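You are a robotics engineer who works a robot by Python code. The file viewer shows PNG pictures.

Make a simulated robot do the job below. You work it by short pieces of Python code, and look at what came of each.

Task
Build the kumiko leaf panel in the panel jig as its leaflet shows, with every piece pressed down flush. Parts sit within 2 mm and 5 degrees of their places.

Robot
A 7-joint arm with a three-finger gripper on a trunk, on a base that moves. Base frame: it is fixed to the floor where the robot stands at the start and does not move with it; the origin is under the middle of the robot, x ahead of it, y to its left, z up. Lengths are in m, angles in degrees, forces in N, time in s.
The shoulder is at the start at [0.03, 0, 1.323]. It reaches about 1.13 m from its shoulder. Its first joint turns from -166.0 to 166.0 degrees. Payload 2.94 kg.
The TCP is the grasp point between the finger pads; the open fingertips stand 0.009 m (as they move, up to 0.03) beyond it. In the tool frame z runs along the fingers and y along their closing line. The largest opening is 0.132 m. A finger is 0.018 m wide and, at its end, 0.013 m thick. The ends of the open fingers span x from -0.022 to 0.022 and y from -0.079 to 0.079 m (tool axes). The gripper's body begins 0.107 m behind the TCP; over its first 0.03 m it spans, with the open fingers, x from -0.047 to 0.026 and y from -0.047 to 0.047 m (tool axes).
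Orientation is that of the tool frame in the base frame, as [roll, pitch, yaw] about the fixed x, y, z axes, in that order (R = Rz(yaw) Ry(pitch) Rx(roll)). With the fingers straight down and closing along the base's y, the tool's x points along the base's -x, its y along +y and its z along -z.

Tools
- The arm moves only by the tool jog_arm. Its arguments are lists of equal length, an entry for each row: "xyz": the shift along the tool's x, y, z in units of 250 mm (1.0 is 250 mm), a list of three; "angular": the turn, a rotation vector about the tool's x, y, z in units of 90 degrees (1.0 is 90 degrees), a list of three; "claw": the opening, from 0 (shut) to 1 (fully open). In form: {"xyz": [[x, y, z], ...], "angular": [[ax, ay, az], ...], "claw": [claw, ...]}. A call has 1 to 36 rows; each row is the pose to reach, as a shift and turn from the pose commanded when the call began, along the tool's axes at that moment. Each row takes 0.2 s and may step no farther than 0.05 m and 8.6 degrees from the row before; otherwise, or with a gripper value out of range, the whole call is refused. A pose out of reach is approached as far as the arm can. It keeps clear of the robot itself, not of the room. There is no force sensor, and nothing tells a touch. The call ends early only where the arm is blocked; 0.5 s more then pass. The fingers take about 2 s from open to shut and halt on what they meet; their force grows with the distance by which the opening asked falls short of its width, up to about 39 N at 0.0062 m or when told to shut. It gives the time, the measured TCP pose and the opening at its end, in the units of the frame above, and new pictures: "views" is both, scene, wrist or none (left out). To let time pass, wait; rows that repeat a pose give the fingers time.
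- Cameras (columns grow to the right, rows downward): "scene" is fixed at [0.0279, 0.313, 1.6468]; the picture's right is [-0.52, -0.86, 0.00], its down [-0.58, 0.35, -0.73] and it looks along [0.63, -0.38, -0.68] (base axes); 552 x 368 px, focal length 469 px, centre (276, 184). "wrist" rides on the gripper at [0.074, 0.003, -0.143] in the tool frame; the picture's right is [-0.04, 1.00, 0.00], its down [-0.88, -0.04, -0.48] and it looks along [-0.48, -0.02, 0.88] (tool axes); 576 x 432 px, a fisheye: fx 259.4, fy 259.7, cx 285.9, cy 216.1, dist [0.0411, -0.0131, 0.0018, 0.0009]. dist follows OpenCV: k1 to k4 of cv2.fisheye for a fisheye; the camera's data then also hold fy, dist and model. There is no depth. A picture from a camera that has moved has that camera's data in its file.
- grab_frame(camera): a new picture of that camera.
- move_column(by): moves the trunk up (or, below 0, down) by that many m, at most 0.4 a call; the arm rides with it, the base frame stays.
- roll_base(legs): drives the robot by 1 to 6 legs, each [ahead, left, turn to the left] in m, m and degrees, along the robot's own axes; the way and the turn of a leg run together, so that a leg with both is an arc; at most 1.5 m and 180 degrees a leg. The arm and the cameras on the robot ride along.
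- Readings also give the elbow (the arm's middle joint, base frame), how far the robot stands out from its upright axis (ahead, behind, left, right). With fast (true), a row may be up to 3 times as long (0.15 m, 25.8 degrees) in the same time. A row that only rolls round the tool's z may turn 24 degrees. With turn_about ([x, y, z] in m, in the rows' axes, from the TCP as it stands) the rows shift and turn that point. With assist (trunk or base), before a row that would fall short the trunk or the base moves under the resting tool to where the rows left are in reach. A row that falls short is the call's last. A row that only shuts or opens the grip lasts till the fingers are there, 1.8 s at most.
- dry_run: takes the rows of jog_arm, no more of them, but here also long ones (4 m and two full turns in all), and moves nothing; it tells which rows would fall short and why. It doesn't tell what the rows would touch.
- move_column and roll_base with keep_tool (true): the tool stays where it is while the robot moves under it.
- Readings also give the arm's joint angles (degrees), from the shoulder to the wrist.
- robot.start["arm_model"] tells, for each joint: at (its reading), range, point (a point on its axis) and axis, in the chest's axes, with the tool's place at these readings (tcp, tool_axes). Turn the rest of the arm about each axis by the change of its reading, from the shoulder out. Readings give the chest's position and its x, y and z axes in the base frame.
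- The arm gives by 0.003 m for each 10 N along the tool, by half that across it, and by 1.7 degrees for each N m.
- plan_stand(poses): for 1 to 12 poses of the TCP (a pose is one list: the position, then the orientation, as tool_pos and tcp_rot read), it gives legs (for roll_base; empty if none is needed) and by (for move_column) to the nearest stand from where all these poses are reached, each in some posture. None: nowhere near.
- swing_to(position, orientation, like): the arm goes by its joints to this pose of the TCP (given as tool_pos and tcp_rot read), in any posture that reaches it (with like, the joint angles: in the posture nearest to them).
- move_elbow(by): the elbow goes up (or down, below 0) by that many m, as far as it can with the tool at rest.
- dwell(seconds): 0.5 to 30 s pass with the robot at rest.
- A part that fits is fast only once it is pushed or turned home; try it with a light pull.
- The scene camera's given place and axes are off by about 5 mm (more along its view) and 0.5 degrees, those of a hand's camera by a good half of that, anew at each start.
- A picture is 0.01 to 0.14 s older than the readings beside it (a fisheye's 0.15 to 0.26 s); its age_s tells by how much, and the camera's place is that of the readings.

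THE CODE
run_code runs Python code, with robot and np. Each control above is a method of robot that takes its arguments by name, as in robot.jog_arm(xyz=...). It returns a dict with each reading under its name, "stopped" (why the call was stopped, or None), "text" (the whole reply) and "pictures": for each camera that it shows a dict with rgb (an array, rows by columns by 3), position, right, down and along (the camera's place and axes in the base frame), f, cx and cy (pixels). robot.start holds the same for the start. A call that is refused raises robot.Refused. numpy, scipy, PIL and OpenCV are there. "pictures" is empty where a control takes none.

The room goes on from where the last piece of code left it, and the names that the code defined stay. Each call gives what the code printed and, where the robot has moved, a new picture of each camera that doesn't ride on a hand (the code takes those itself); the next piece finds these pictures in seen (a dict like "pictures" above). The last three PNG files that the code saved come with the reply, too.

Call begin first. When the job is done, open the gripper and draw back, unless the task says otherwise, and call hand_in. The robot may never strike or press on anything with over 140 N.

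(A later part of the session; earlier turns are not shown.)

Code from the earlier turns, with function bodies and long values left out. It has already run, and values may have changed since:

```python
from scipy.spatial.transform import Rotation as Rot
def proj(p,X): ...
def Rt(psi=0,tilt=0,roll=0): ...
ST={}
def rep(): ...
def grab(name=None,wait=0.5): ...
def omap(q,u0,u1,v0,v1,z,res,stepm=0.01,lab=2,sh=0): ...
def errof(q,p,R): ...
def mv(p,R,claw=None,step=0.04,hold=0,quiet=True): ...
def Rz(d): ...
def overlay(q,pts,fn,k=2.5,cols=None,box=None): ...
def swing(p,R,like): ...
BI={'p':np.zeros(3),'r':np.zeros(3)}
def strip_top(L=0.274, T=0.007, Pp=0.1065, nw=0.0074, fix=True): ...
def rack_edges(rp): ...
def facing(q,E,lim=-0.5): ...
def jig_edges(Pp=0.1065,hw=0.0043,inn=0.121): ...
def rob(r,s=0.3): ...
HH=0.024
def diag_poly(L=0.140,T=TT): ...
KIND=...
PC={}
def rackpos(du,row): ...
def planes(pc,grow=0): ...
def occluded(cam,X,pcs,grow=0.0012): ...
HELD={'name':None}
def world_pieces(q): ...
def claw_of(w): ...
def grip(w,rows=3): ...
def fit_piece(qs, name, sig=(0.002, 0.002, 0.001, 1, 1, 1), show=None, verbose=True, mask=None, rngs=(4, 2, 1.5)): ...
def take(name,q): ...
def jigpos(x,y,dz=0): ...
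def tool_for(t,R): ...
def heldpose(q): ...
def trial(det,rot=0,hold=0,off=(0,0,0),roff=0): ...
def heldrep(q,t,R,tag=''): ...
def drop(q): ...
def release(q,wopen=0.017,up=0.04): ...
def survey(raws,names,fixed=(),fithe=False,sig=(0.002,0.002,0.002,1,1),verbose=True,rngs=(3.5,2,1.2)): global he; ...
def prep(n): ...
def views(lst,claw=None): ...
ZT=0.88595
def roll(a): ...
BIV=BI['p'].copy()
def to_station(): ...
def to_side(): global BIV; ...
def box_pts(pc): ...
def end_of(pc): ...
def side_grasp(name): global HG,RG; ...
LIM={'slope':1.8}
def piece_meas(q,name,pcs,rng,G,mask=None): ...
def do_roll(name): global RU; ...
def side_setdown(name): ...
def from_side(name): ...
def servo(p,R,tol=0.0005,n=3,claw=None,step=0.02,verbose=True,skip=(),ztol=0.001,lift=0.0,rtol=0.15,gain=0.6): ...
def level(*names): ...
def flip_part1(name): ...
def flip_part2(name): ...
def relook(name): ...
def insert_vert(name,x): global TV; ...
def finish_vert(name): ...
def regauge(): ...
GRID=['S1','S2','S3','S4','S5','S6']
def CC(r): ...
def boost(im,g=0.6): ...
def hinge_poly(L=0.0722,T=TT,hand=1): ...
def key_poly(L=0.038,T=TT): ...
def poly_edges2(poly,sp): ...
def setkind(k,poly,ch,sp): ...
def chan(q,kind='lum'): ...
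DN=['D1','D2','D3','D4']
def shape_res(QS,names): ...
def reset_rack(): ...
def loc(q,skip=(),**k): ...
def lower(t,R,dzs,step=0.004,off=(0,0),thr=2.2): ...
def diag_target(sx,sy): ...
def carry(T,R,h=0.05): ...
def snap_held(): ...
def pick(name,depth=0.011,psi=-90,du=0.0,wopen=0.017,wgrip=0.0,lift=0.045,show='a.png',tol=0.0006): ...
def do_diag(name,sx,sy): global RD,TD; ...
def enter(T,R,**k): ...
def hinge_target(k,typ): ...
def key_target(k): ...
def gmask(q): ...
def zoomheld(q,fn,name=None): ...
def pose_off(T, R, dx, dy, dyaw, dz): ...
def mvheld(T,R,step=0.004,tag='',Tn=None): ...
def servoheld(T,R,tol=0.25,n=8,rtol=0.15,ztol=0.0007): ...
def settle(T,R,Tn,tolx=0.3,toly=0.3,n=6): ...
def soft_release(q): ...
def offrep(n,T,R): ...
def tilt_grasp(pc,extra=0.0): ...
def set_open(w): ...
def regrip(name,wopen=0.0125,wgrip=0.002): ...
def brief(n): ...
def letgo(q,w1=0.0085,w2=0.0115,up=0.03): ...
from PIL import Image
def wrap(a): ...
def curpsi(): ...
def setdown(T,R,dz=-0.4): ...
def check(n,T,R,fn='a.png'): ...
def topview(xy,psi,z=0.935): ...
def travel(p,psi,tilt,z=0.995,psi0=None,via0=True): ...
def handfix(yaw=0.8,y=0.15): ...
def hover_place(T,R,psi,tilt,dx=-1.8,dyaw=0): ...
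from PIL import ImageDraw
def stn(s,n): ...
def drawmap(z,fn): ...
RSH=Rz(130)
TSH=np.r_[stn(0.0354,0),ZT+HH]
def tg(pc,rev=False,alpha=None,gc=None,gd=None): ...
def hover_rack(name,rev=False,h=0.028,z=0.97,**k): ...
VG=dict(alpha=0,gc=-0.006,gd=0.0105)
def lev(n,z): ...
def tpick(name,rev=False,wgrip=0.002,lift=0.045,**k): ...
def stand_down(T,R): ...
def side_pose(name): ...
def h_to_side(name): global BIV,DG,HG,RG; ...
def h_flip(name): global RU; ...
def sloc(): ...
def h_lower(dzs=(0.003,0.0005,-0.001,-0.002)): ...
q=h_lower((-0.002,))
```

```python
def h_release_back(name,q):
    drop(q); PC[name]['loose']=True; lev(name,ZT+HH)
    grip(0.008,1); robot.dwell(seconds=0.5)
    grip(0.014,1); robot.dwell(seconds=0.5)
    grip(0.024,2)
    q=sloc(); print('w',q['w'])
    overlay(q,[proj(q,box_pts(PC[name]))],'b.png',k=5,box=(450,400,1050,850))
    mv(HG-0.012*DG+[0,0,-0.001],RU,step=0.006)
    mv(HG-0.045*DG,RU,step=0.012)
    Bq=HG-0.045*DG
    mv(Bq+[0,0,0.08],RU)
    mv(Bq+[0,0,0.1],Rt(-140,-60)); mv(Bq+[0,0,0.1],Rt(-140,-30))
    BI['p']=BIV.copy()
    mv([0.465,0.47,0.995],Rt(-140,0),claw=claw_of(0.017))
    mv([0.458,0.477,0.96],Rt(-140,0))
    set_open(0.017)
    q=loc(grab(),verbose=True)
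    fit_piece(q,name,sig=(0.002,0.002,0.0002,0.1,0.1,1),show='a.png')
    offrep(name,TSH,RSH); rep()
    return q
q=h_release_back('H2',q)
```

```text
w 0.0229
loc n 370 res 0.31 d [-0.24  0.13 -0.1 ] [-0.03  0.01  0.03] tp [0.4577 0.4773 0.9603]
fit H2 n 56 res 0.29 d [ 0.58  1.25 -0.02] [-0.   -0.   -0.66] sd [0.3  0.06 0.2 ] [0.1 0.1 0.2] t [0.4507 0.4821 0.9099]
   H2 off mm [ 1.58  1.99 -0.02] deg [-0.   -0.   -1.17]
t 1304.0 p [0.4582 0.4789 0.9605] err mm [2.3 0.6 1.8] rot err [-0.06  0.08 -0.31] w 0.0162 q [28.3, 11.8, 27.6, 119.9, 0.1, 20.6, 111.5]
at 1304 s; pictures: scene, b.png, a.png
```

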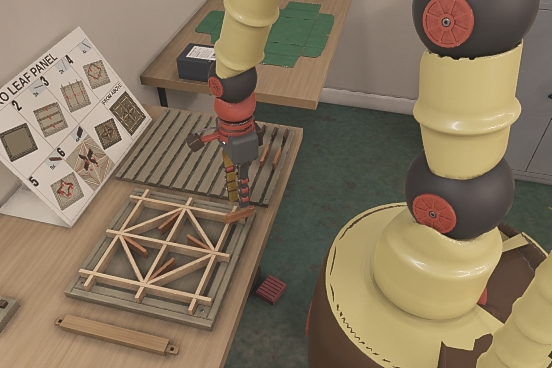

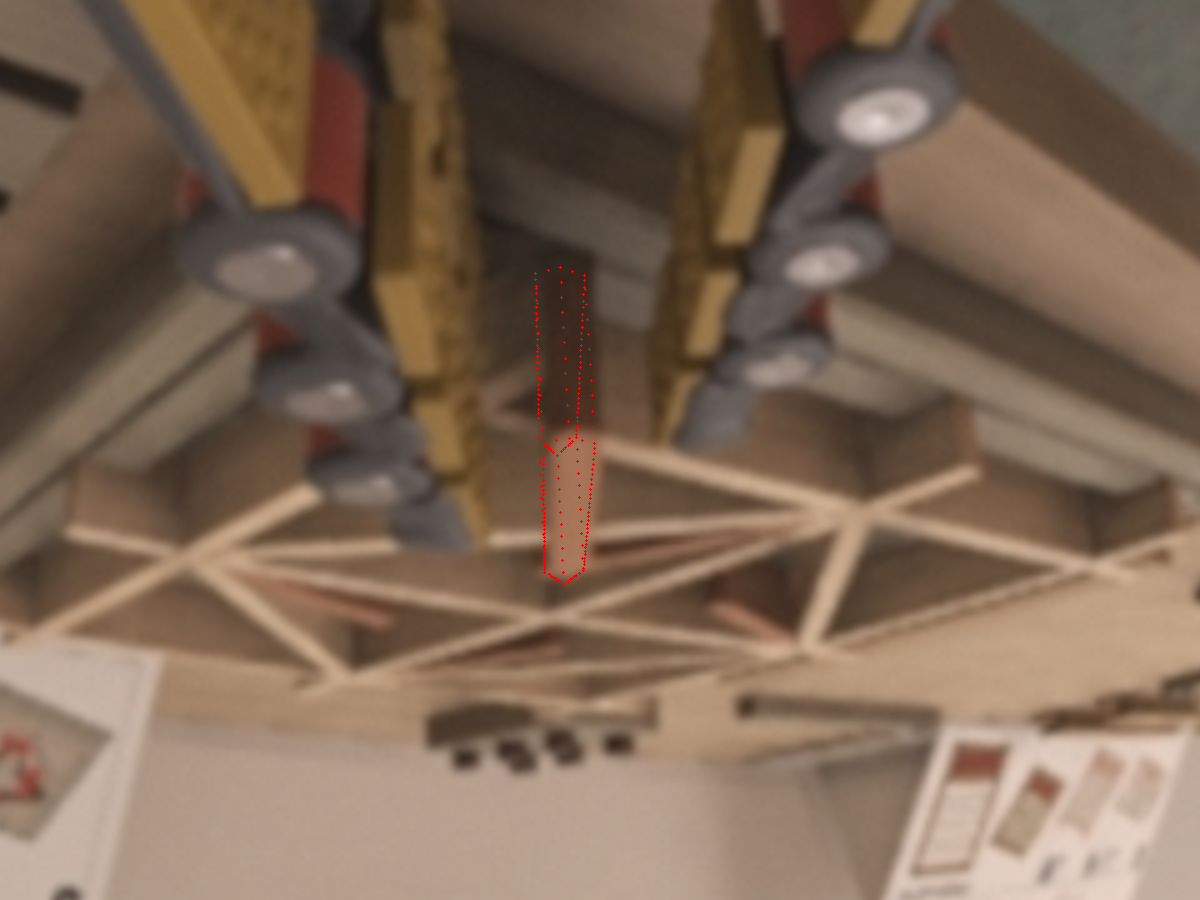

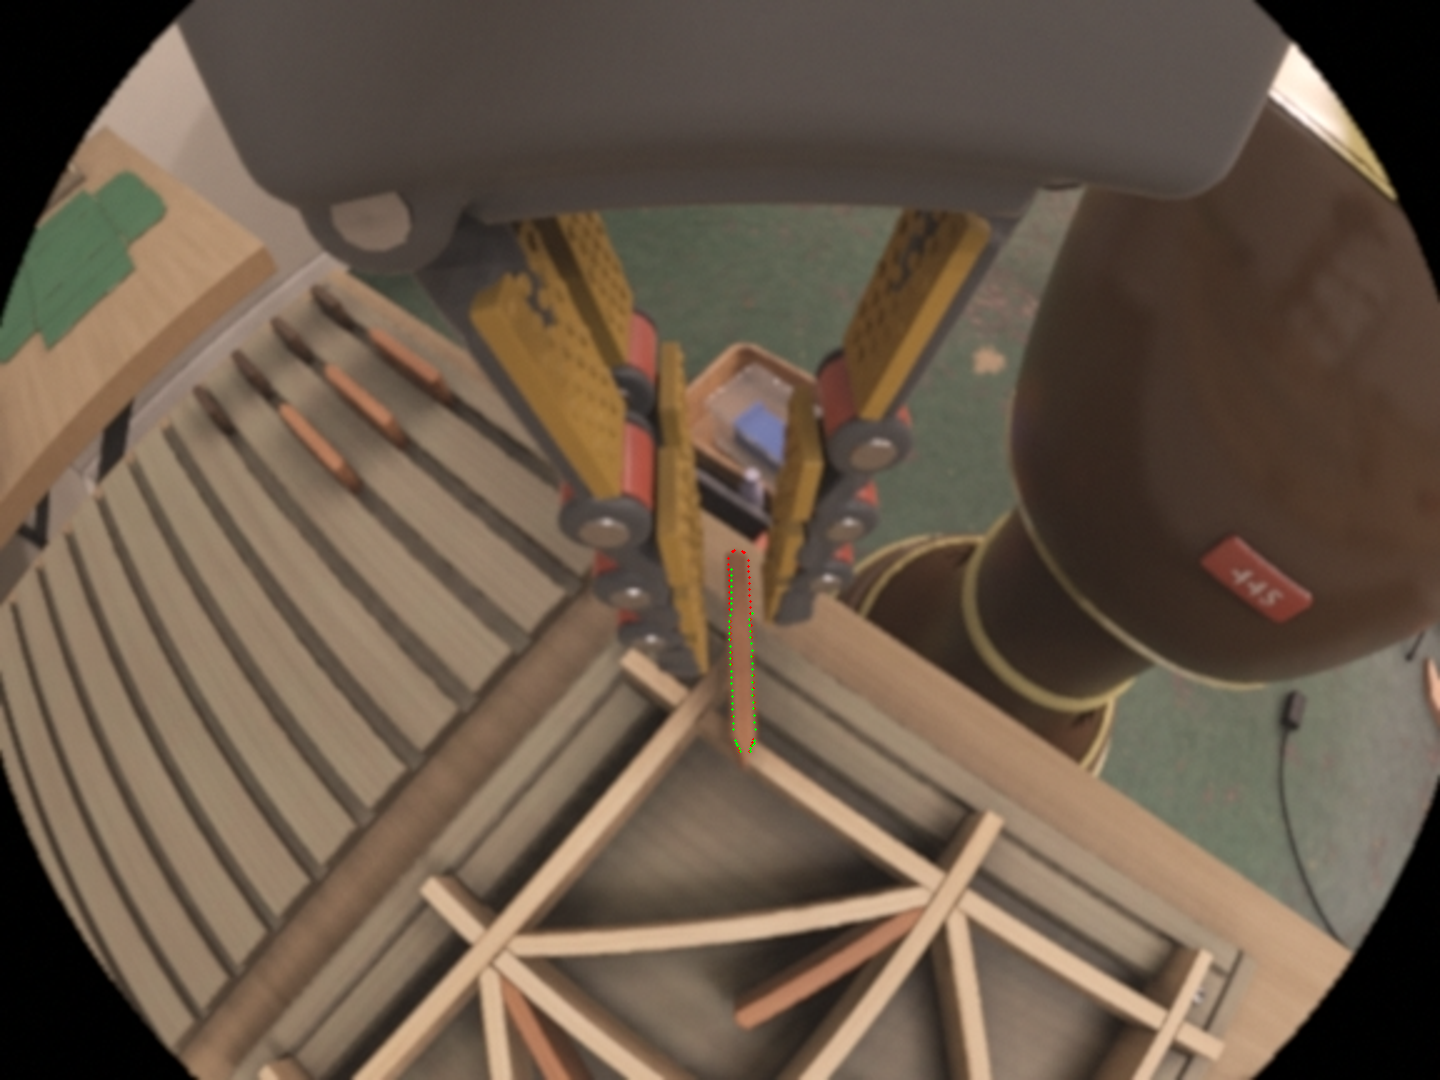

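```python
loc0=loc
EXTRA={'on':False}
def loc(q,skip=(),**k):
    if EXTRA['on']:
        k.setdefault('kinds',('up','down','diag','hingeM'))
        old=LIM['slope']; LIM['slope']=3.0
        try: return loc0(q,skip,**k)
        finally: LIM['slope']=old
    return loc0(q,skip,**k)
BG=dict(alpha=20,gc=-0.021,gd=0.004)
def hover_station(name):
    PC[name].pop('loose',None); EXTRA['on']=True
    q=hover_rack(name,rev=False,h=0.022,z=0.985,**BG)
    q=loc(grab(),verbose=True,show='a.png'); zoomheld(q,'b.png',name)
    return q
q=hover_station('H2')
```

```text
joints [44.3, -2.7, 44.1, 114.8, 45.2, 28.8, -124.2]
  servo 0 [ 1.16 -1.14 -1.65] [ 0.02 -0.03 -0.06] n 213 res 0.24 yawbias 0.31
  servo 1 [ 0.54  0.17 -0.28] [ 0.01 -0.05 -0.02] n 212 res 0.26 yawbias 0.31
loc n 212 res 0.27 d [ 0.53  0.48 -0.34] [-0.03 -0.03  0.06] tp [0.4691 0.4582 0.9538]
at 1315 s; pictures: scene, a.png, b.png
```

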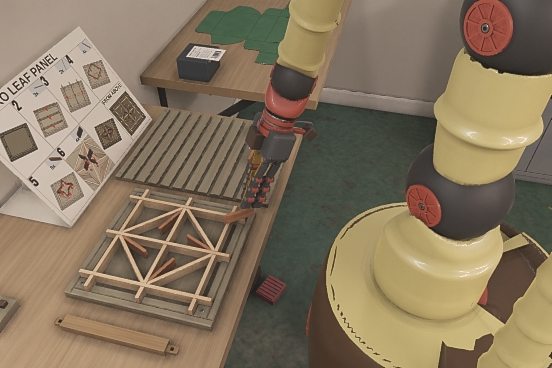

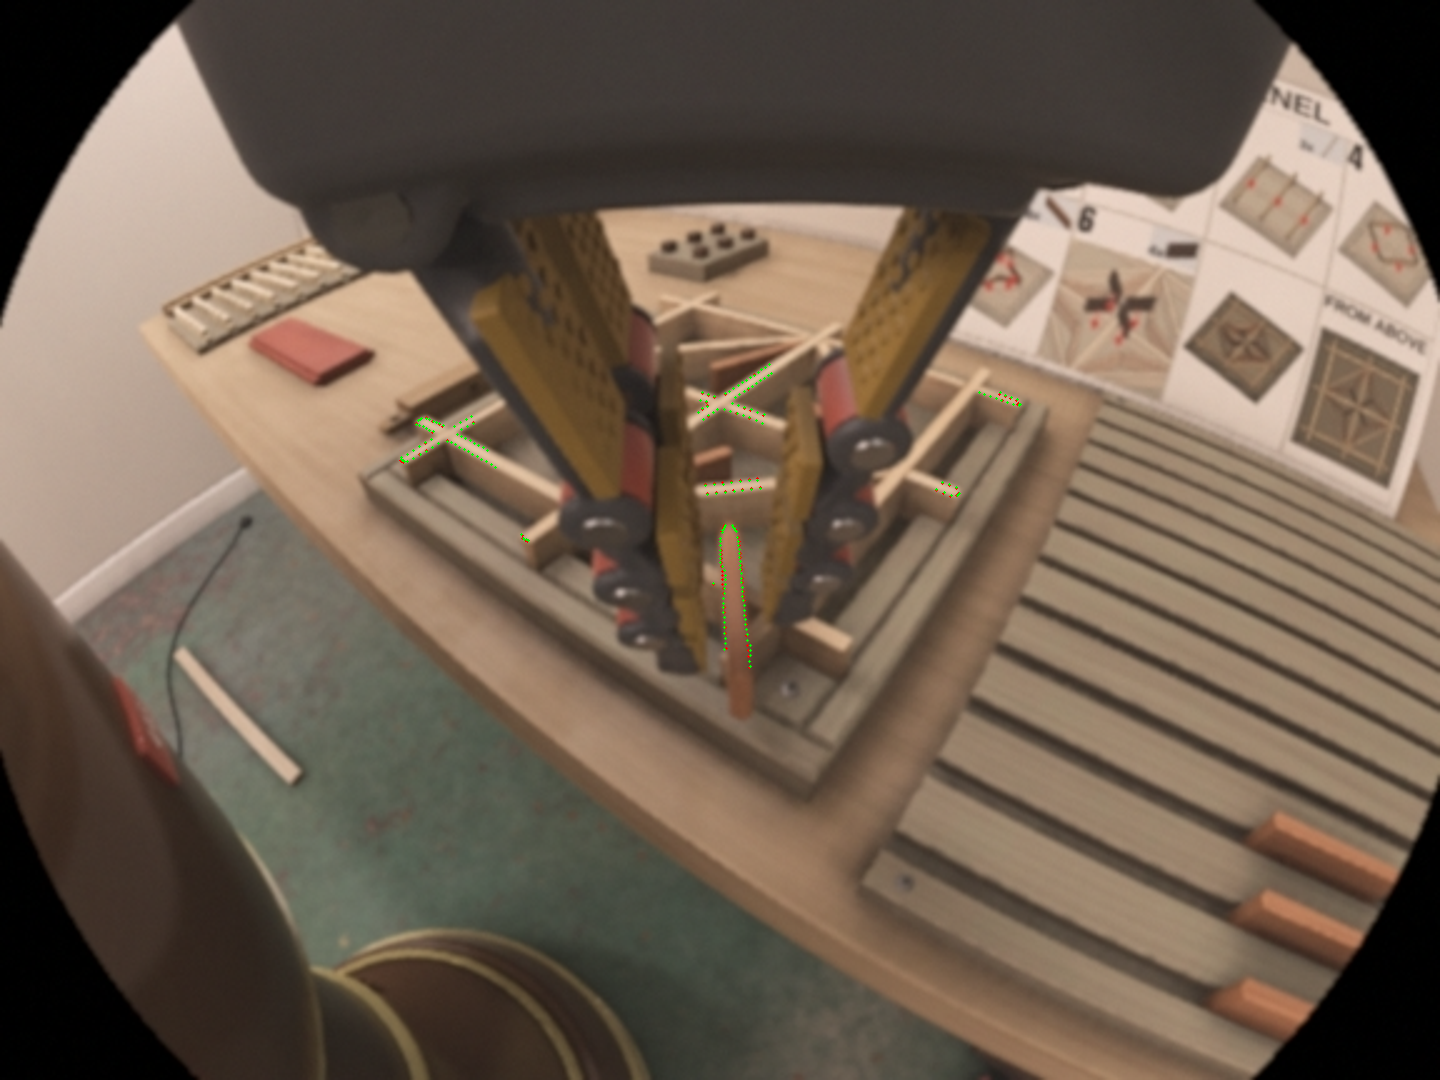

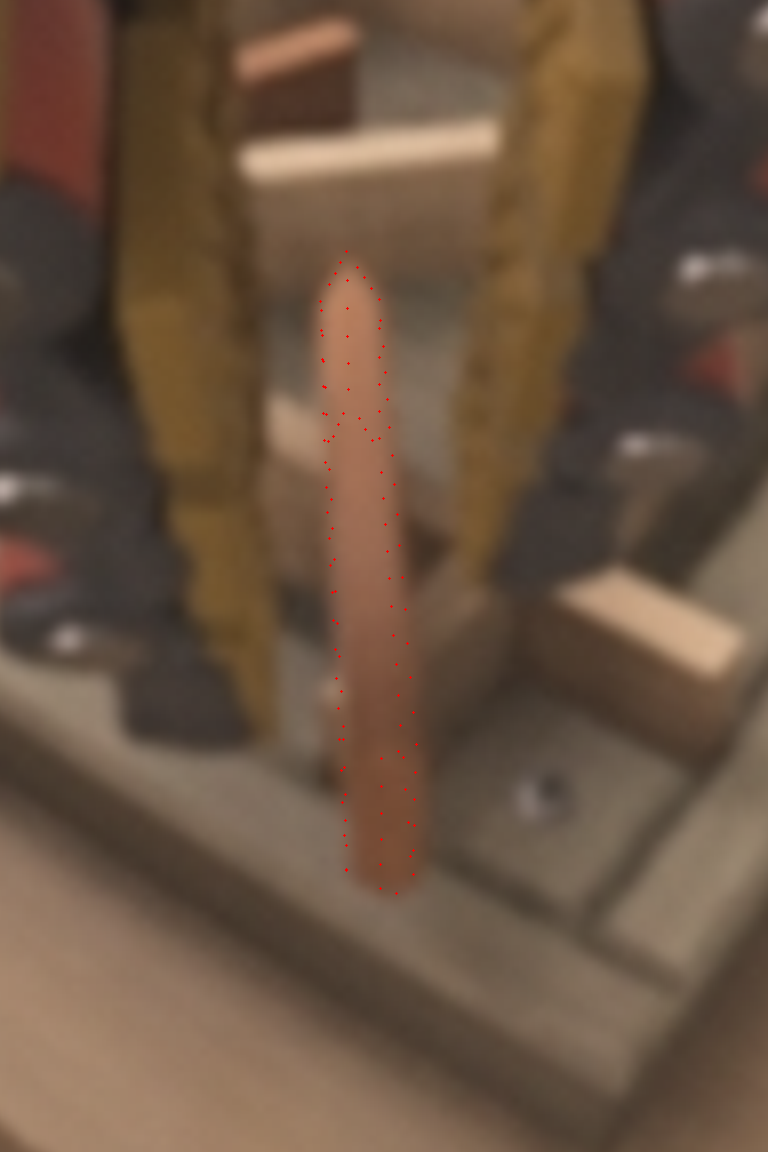

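```python
def station_pick(name):
    q=loc(grab(),skip=(name,))
    fit_piece(q,name,sig=(0.0007,0.001,0.0002,0.1,0.1,1)); lev(name,ZT+HH)
    try:
        q=tpick(name,rev=False,wgrip=0.001,lift=0.03,**BG)
    finally:
        EXTRA['on']=False
    return q
q=station_pick('H2')
```

```text
fit H2 n 63 res 0.26 d [-0.62  0.59 -0.06] [-0.    0.01  0.1 ] sd [0.38 0.05 0.19] [0.1  0.1  0.15] t [0.4506 0.4812 0.9099]
above (array([ 0.0003, -0.    , -0.0002]), array([ 0.0099, -0.1234,  0.1038])) 0.0162
at (array([ 0.0004,  0.0003, -0.0002]), array([0.0317, 0.001 , 0.1029])) n 183
closed (array([-0.0007, -0.0002, -0.0002]), array([ 0.0939, -0.0533,  0.0859])) n 72 w 0.0066
HELD pre [-0.021   0.0002  0.0309]
HELD post [-0.0213  0.0002  0.031 ]
w 0.0066 0.0066
at 1326 s; pictures: scene, a.png, b.png
```

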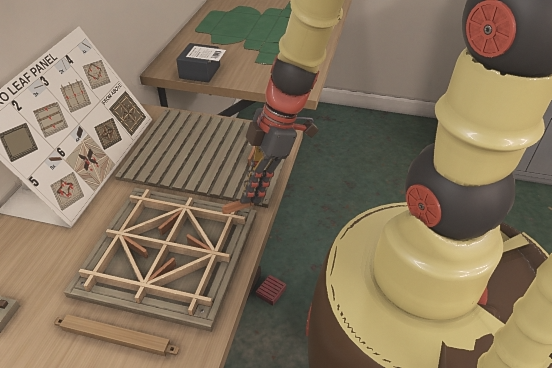

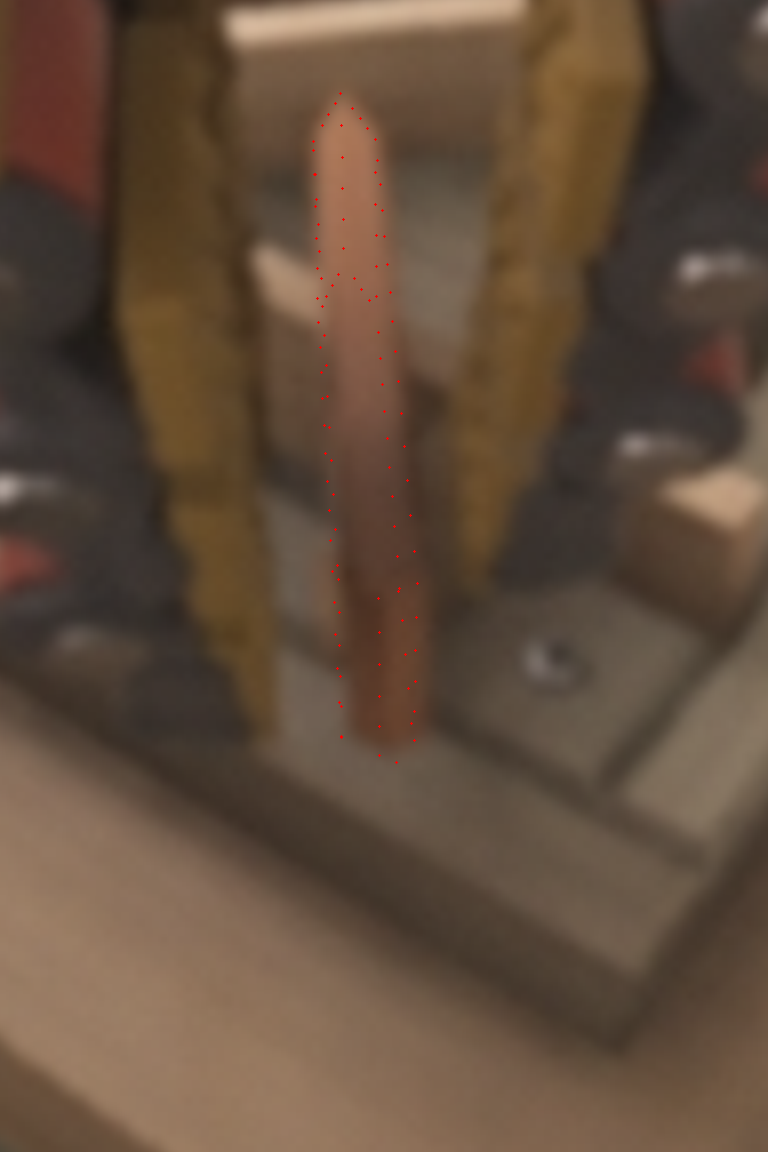

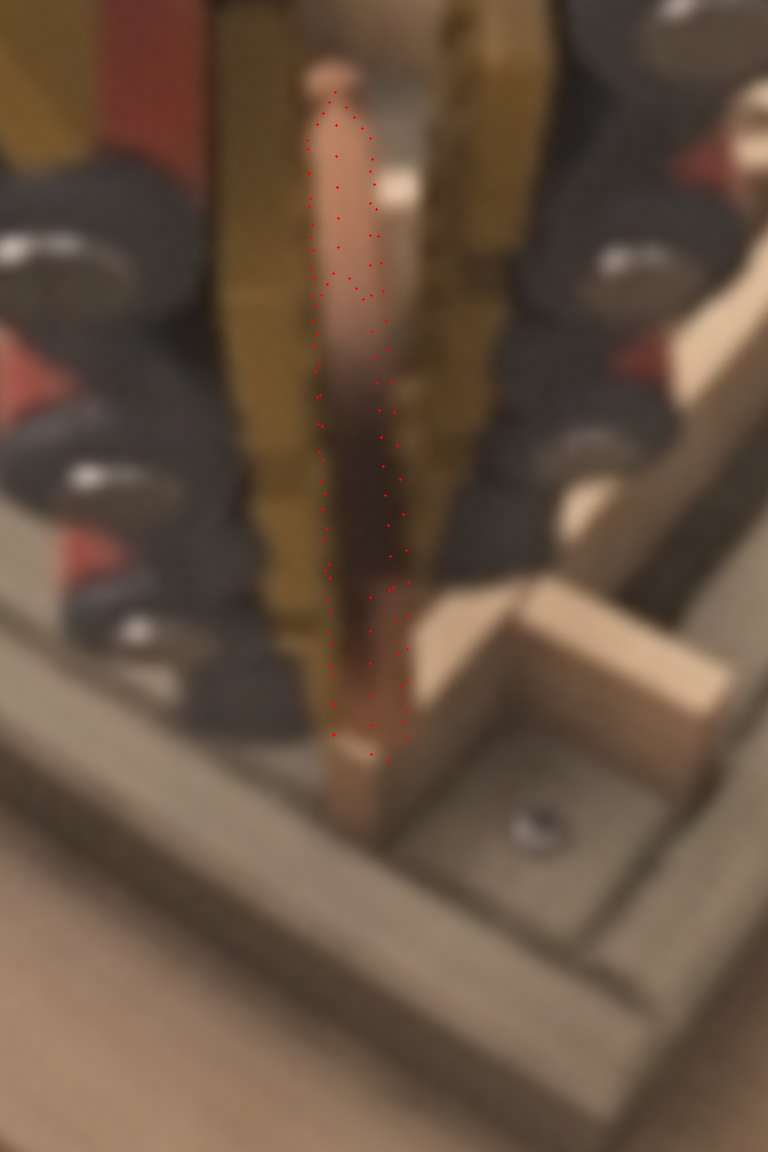

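```python
handfix(0.6,0.1)
TH,RH=hinge_target(3,'B')
def hover_placeB(T,R,psi,tilt=20):
    Ta,Ra=pose_off(T,R,-1.8,-0.2,-3.0,0)
    p,Rg=tool_for(Ta,Ra)
    travel(p,psi,tilt,z=1.0)
    q=servoheld(Ta+[0,0,0.034],Ra,tol=0.8,n=3,rtol=0.3,ztol=0.001)
    q=loc(grab()); heldrep(q,T,R); rep()
    return Ta,Ra,q
Ta,Ra,q=hover_placeB(TH,RH,-71)
r=enter(Ta,Ra,tol=0.4,off=(0,0),ytol=0.25)
print(r[0])
q=loc(grab()); heldrep(q,TH,RH)
def zoom2(q,names,fn,k=6,box=(560,440,920,860)):
    W=world_pieces(q)
    overlay(q,[proj(q,box_pts(W[n])) for n in names],fn,k=k,box=box)
zoom2(q,['H2','H7'],'a.png')
```

```text
joints [4.4, 3.8, 39.4, 108.6, -44.0, 26.5, 105.7]
 piece off mm [-2.04  2.25 34.32] deg [-0.17  0.08 -2.91] w 0.0066 res 0.26
t 1336.7 p [0.3835 0.5823 0.9432] err mm [2.5 0.2 3. ] rot err [-0.23  0.09 -0.25] w 0.0066 q [4.2, 7.4, 47.2, 102.9, -52.7, 23.1, 116.1]
try 0 hover piece off mm [-0.04 -0.18 25.14] deg [-0.17  0.12  0.08] w 0.0066 res 0.26
dz 21.5 piece off mm [-0.28  0.12 21.17] deg [-0.09  0.11  0.09] w 0.0066 res 0.27
dz 18.5 piece off mm [ 0.5   0.3  18.69] deg [-0.14  0.09  0.08] w 0.0066 res 0.27
True
 piece off mm [-1.44  2.08 18.22] deg [-0.15  0.09 -2.93] w 0.0066 res 0.27
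at 1341 s; pictures: scene, a.png
```

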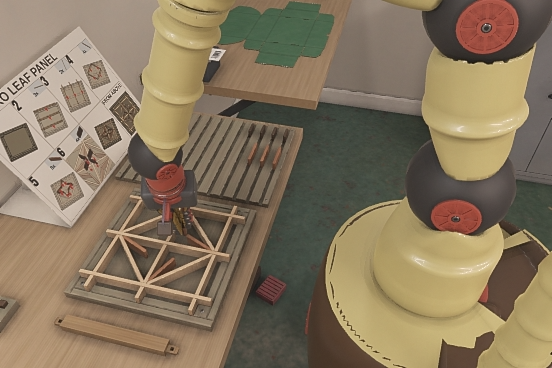

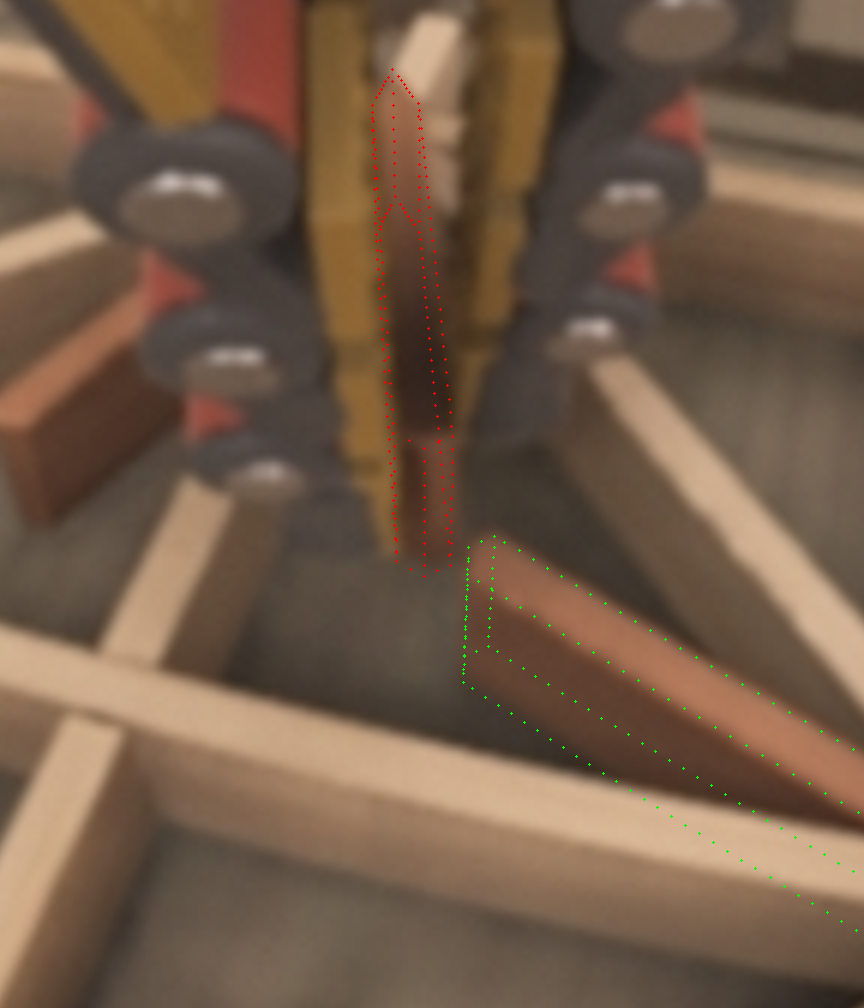

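```python
def seatB(T,R):
    for dx,dyaw,dz in ((-0.6,-1.6,14),(-0.3,-1.2,8),(-0.3,-1.2,3)):
        q,e,er=mvheld(*pose_off(T,R,dx,0,dyaw,dz),Tn=(T,R))
        if e[2]>dz+2: print('blocked?'); return q
    q=settle(*pose_off(T,R,0.4,0,-0.3,1.3),(T,R),tolx=0.45,toly=0.35,n=4)
    q=loc(grab()); heldrep(q,T,R)
    return q
q=seatB(TH,RH)
zoom2(q,['H2','H7'],'a.png')
overlay(q,[],'b.png',k=6,box=(560,440,920,860))
```

```text
piece off mm [-0.33  1.11 13.9 ] deg [ 0.2   0.04 -1.56] w 0.0066 res 0.27
 piece off mm [0.14 1.03 8.01] deg [ 0.18  0.04 -1.1 ] w 0.0066 res 0.28
 piece off mm [-0.51  0.94  2.87] deg [ 0.15  0.03 -1.09] w 0.0066 res 0.27
settle piece off mm [0.46 0.27 1.17] deg [ 0.03  0.09 -0.3 ] w 0.0066 res 0.27
 piece off mm [0.44 0.32 1.18] deg [ 0.03  0.09 -0.31] w 0.0066 res 0.27
at 1346 s; pictures: scene, a.png, b.png
```

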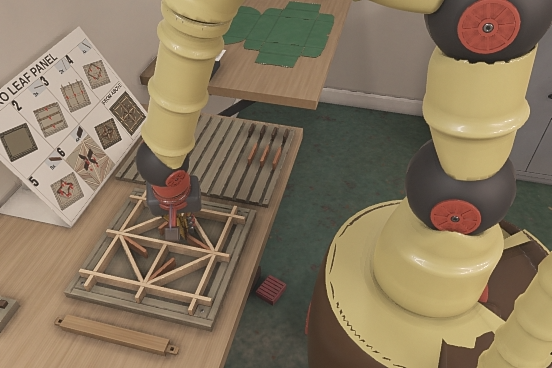

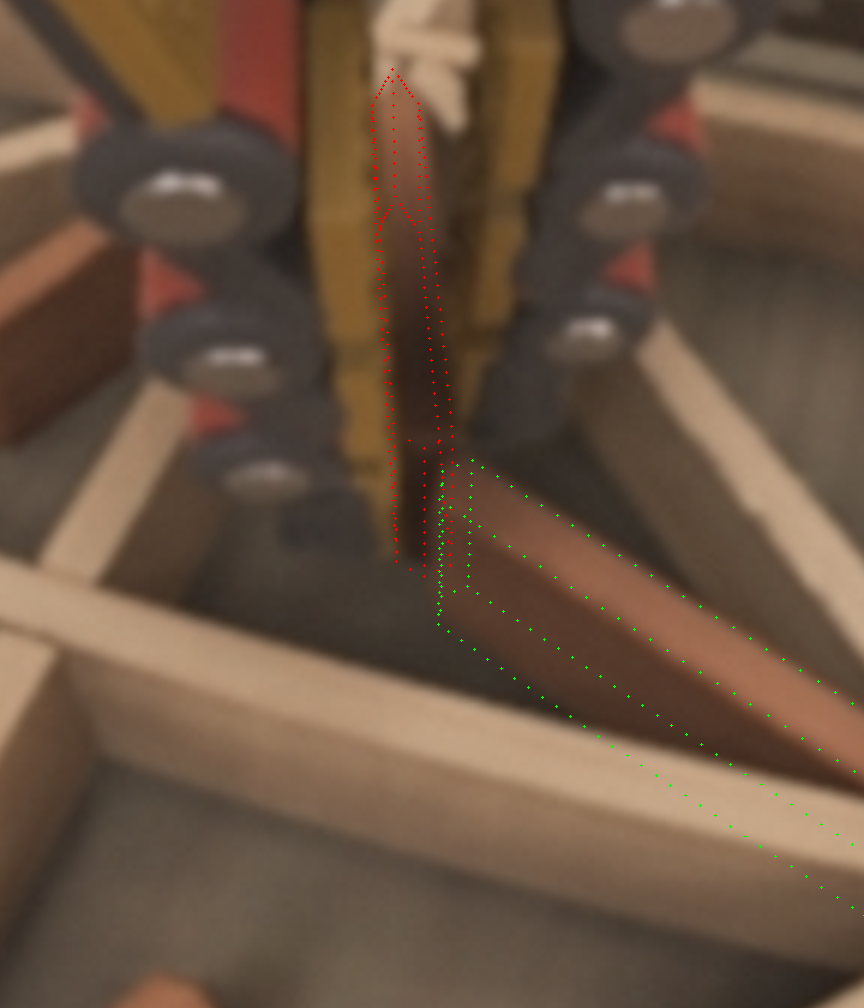

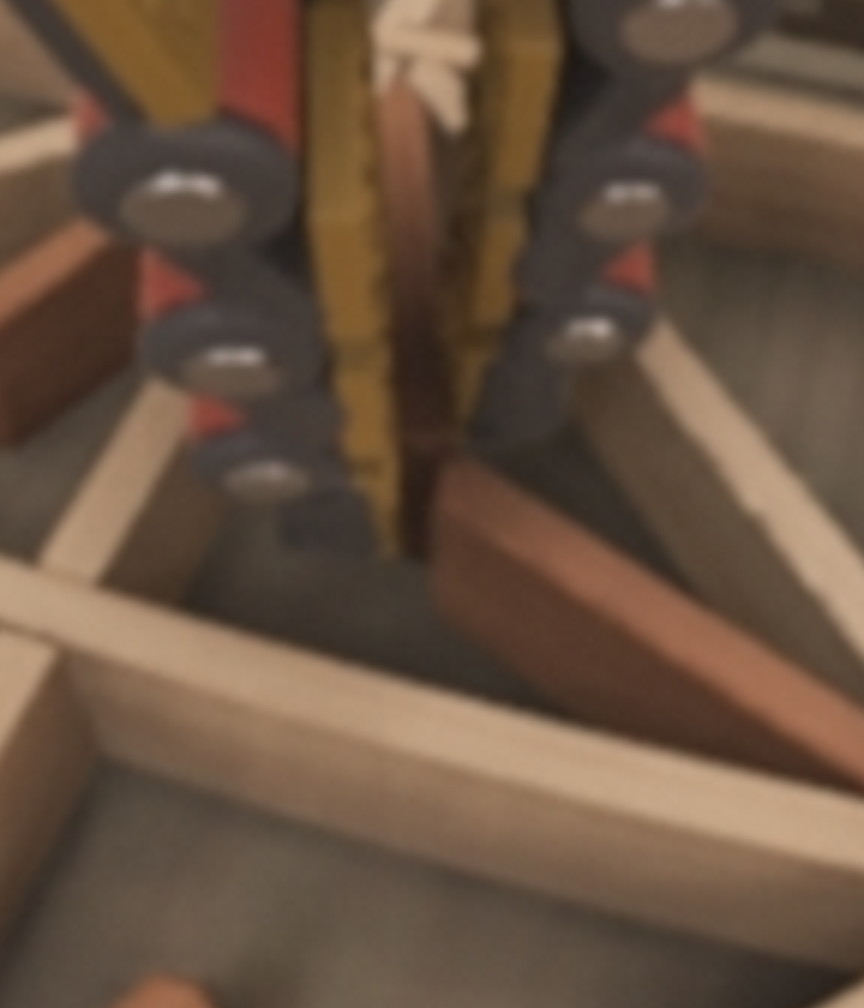

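```python
q=settle(*pose_off(TH,RH,0.4,0,0.25,1.2),(TH,RH),tolx=0.5,toly=0.3,n=4)
q=setdown(TH,RH)
n=letgo(q)
set_open(0.017)
def pair_survey(names,k):
    a=ST['p']-BI['p']; mv([a[0],a[1],0.96],ST['R'])
    Tk,Rk=key_target(k)
    I=Tk-Rk[:,0]*0.02
    ps=curpsi()
    p2=ps+70 if ps<0 else ps-70
    raws=[topview(I,ps),topview(I,p2)]
    Q=survey(raws,names,fixed=GRID+DN,sig=(0.002,0.002,0.0002,0.1,1),verbose=False)
    return Q,I
Q,I=pair_survey(['H2','H7'],3)
offrep('H7',*hinge_target(3,'A')); offrep('H2',*hinge_target(3,'B'))
def mapimg(q,c,fn,half=0.03,res=0.00008,names=(),z=None):
    z=ZT if z is None else z
    im=Image.fromarray(omap(q,c[0]-half,c[0]+half,c[1]-half,c[1]+half,z,res).astype(np.uint8)); d=ImageDraw.Draw(im)
    for pc in names:
        if isinstance(pc,str): pc=PC[pc]
        pts=[pc['t']+pc['R']@np.array([x,y,0]) for x,y in KIND[pc['kind']]['poly']]
        d.polygon([((p[0]-c[0]+half)/res,(c[1]+half-p[1])/res) for p in pts],outline=(0,255,0))
    im.save(fn)
Tk,Rk=key_target(3)
mapimg(Q[0],I+Rk[:,0]*0.008,'a.png',half=0.04,res=0.0001,names=['H2','H7',{'kind':'key','t':Tk,'R':Rk}])
mapimg(Q[1],I+Rk[:,0]*0.008,'b.png',half=0.04,res=0.0001)
```

```text
settle piece off mm [ 0.05 -0.21  0.82] deg [-0.02  0.15  0.23] w 0.0066 res 0.27
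down piece off mm [-0.38  0.02  0.17] deg [-0.08  0.08  0.17] w 0.0066 res 0.28
w 0.008 tool [0.3864 0.5791 0.9075]
w 0.0107 tool [0.3862 0.5792 0.9071]
   H7 off mm [ 0.45  0.01 -0.13] deg [-0.    0.   -0.13]
   H2 off mm [ 0.63 -0.58 -0.03] deg [ 0.   -0.   -0.79]
at 1360 s; pictures: scene, a.png, b.png
```

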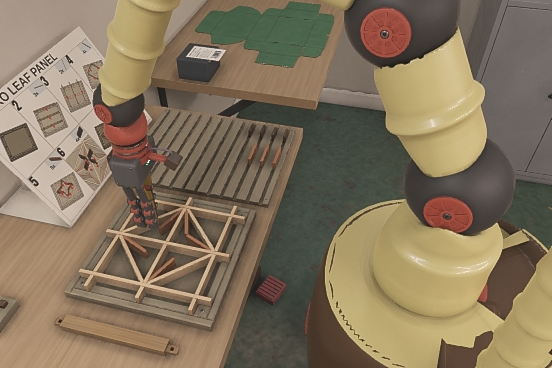

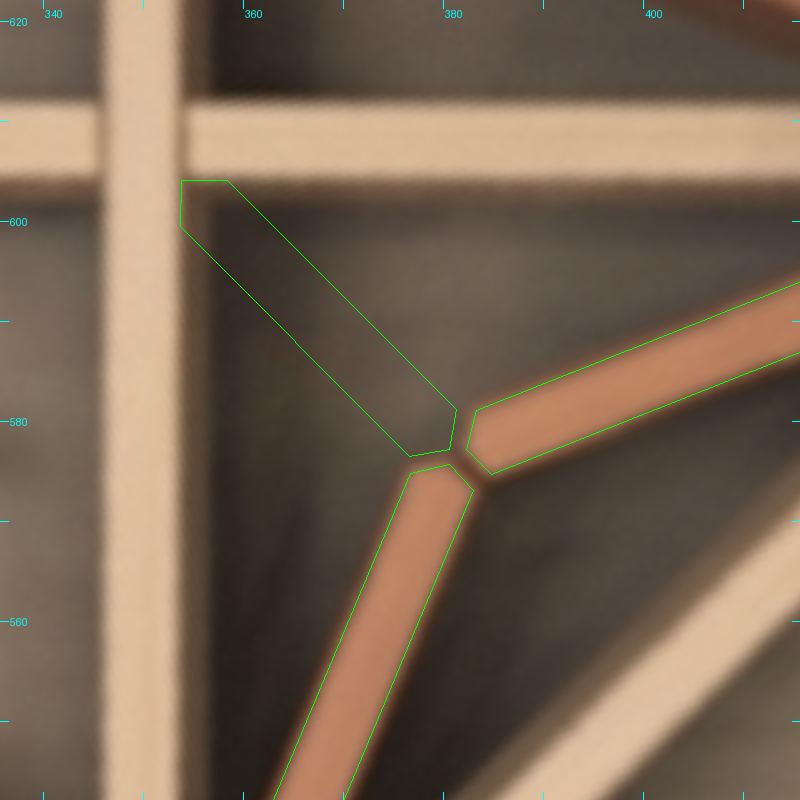

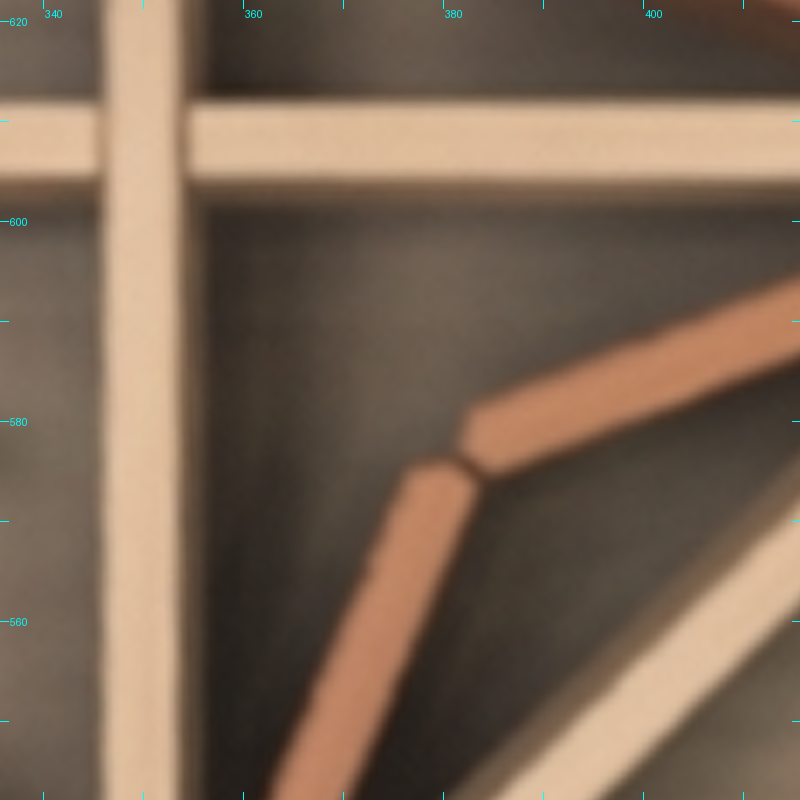

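```python
TS2=TSH+RSH[:,1]*(-0.0012)
def rack_to_station(name):
    q=hover_rack(name,rev=True,h=0.03,z=0.98,**VG)
    q=tpick(name,rev=True,wgrip=0.0,**VG)
    p,Rg=tool_for(TS2,RSH)
    travel(p,-140,0,z=0.98)
    q=servoheld(TS2+[0,0,0.006],RSH,tol=0.6,n=3,rtol=0.3,ztol=0.001)
    q=stand_down(TS2,RSH)
    return q
q=rack_to_station('H4')
e=PC['H4']['t']-TSH
if np.linalg.norm(e)<0.003: q=h_to_side('H4')
```

```text
joints [46.2, 28.4, 20.1, 96.0, -0.1, 35.5, -135.9]
  servo 0 [1.28 2.08 0.39] [ 0.23 -0.14  0.12] n 352 res 0.33 yawbias 0.31
  servo 1 [0.44 0.86 0.16] [ 0.24 -0.14  0.07] n 356 res 0.31 yawbias 0.31
above (array([0.0003, 0.    , 0.    ]), array([ 0.2745, -0.1863,  0.0775])) 0.0158
at (array([-0.    , -0.0001,  0.0004]), array([ 0.2621, -0.1581,  0.0875])) n 352
closed (array([-0.0004, -0.0001,  0.0006]), array([-0.0615, -0.2577,  0.1107])) n 283 w 0.0069
HELD pre [0.006  0.0002 0.0163]
HELD post [0.0057 0.0002 0.0162]
w 0.0069 0.0069
joints [28.0, 9.8, 30.4, 118.1, 0.2, 21.7, 111.6]
dz 2 piece off mm [0.41 0.29 2.59] deg [ 0.21 -0.16 -0.2 ] w 0.0069 res 0.36
down piece off mm [-0.18 -0.31 -0.62] deg [ 0.16 -0.16 -0.22] w 0.0069 res 0.36
w 0.008
loc n 359 res 0.33 d [-0.24 -0.58 -1.28] [-0.06 -0.01  0.08] tp [0.4581 0.4777 0.9556]
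fit H4 n 47 res 0.19 d [ 0.58  0.9  -0.01] [-0.    0.    0.02] sd [0.27 0.06 0.2 ] [0.1  0.1  0.19] t [0.4535 0.4828 0.9099]
   H4 off mm [ 0.4   0.59 -0.01] deg [-0.   0.  -0.2]
joints [30.3, 6.6, 31.0, 117.7, 0.2, 24.7, -70.6]
t 1410.8 p [0.5076 0.4178 0.9779] err mm [ 1.2 -0.6  1.9] rot err [ 0.07  0.19 -0.29] w 0.0229 q [77.4, 29.0, 64.8, 79.1, 63.1, 93.4, -173.8]
t 1412.5 p [0.5077 0.4186 0.8981] err mm [1.2 0.1 2.1] rot err [ 0.06  0.19 -0.29] w 0.0229 q [77.4, 37.3, 73.8, 62.0, 63.2, 93.3, -173.9]
err (array([-0.0006, -0.0001, -0.0013]), array([ 0.007 , -0.1911,  0.3197]))
at 1413 s; pictures: scene, a.png, b.png
```

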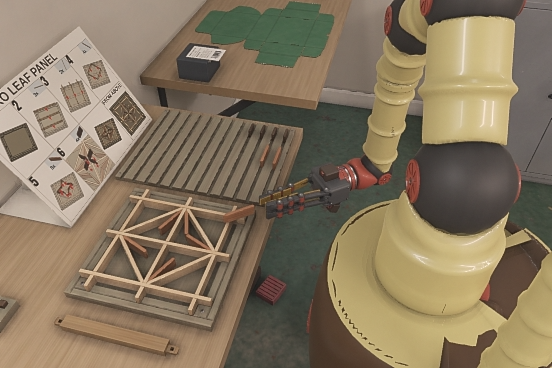

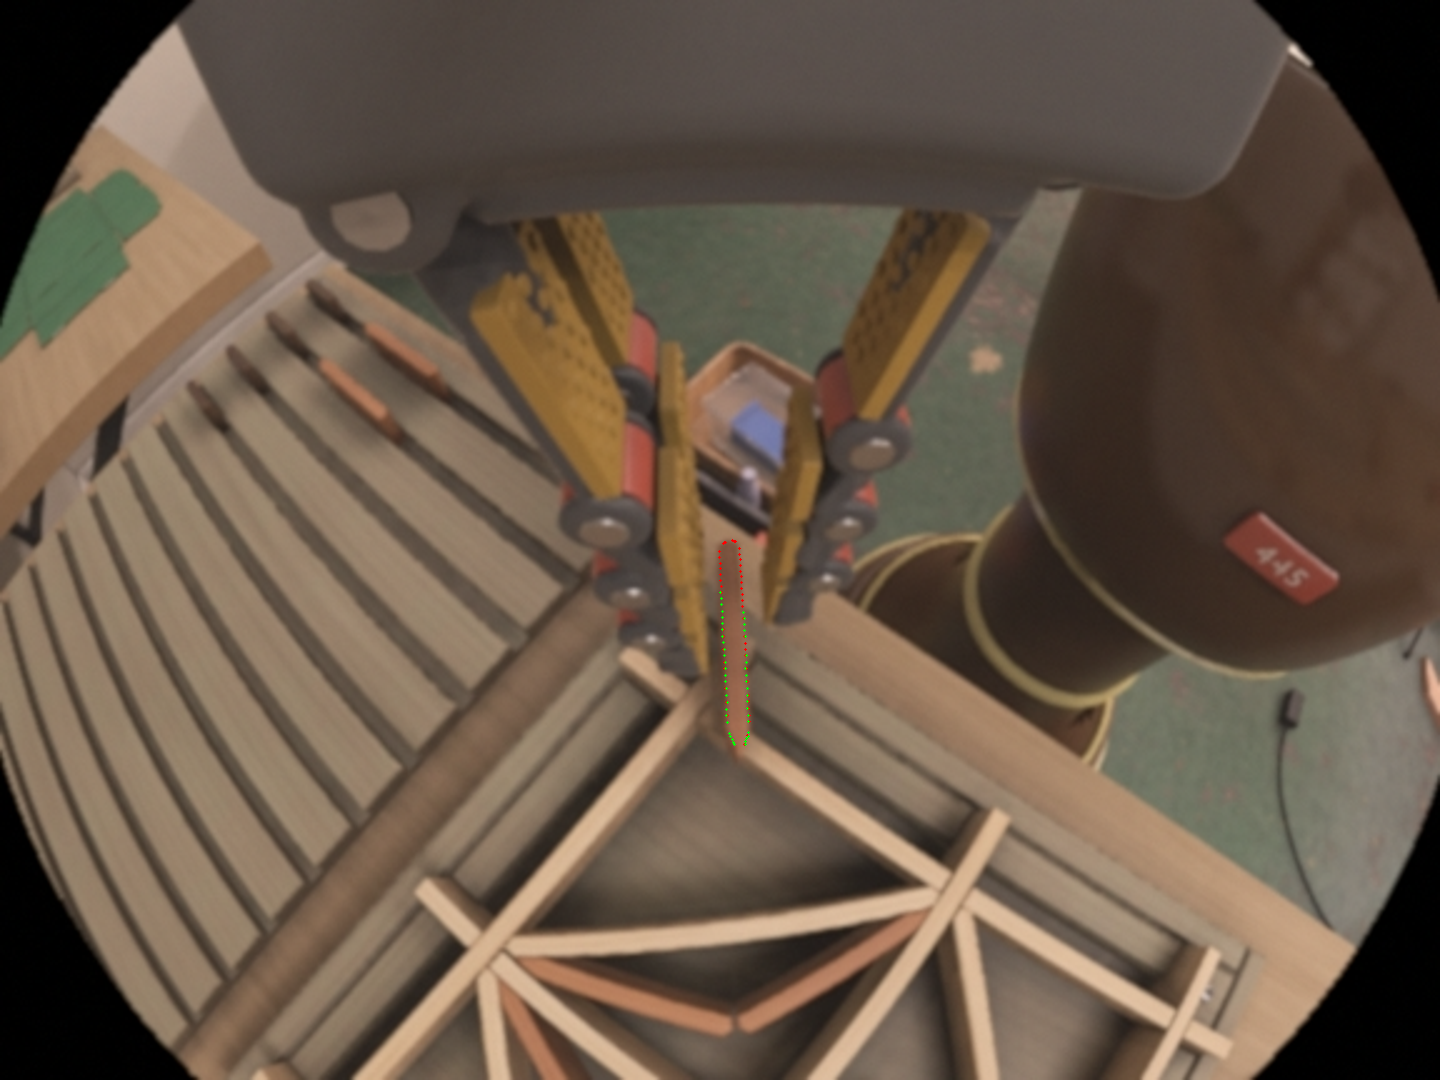

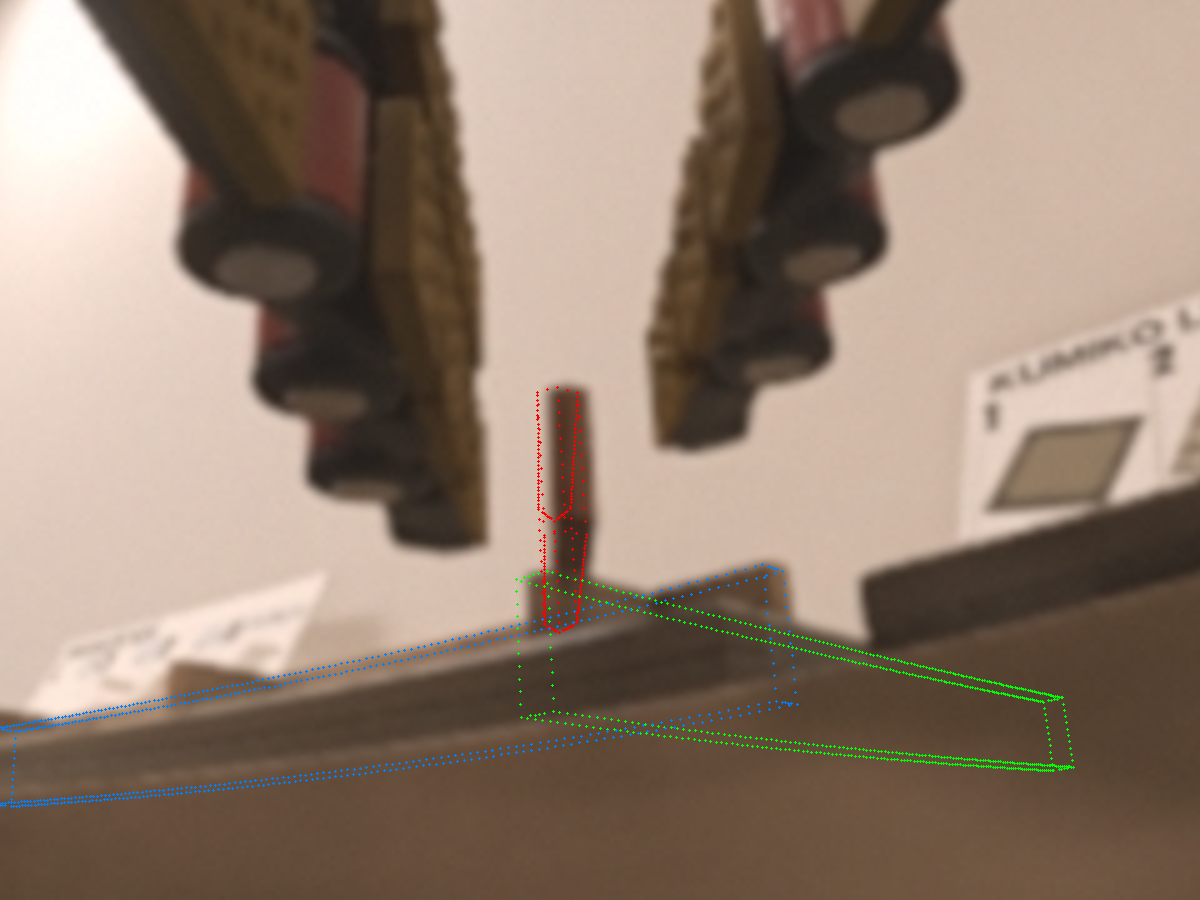

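```python
def h_adv():
    mv(HG-0.012*DG,RG,step=0.012)
    mv(HG,RG,step=0.004); q=grab(); print('err',errof(q,HG,RG))
    return q
h_adv()
q=h_flip('H4')
q=h_lower((0.003,0.0,-0.0016))
```

```text
err (array([ 0.0014, -0.0003, -0.001 ]), array([ 0.1163, -0.1429,  0.4046]))
w 0.0069
{'name': 'H4', 'R': array([[ 0.,  0., -1.],
       [-0.,  1.,  0.],
       [ 1., -0.,  0.]]), 't': array([-0.012 ,  0.0002,  0.0444])}
w 0.0069
t 1428.3 p [0.4822 0.4483 0.9489] err mm [ 1.4 -0.9  2.9] rot err [ 0.01  0.1  -0.29] w 0.0069 q [72.3, 40.8, 51.4, 88.5, 67.9, 89.8, -0.8]
loc n 325 res 0.21 d [ 0.29  0.84 -0.88] [-0.04 -0.02 -0.06] tp [0.4814 0.4492 0.9064]
 piece off mm [ 1.13 -0.77  8.46] deg [ 0.02  0.01 -0.23] w 0.0069 res 0.21
cmd 3.0 piece off mm [ 1.29 -1.34  3.4 ] deg [-0.05 -0.07 -0.3 ] w 0.0069 res 0.23
cmd 0.0 piece off mm [ 1.66 -0.43  0.9 ] deg [-0.01  0.01 -0.3 ] w 0.0069 res 0.23
cmd -1.6 piece off mm [ 1.17 -0.25 -0.62] deg [ 0.02  0.04 -0.33] w 0.0069 res 0.22
at 1433 s; pictures: scene, a.png, b.png
```

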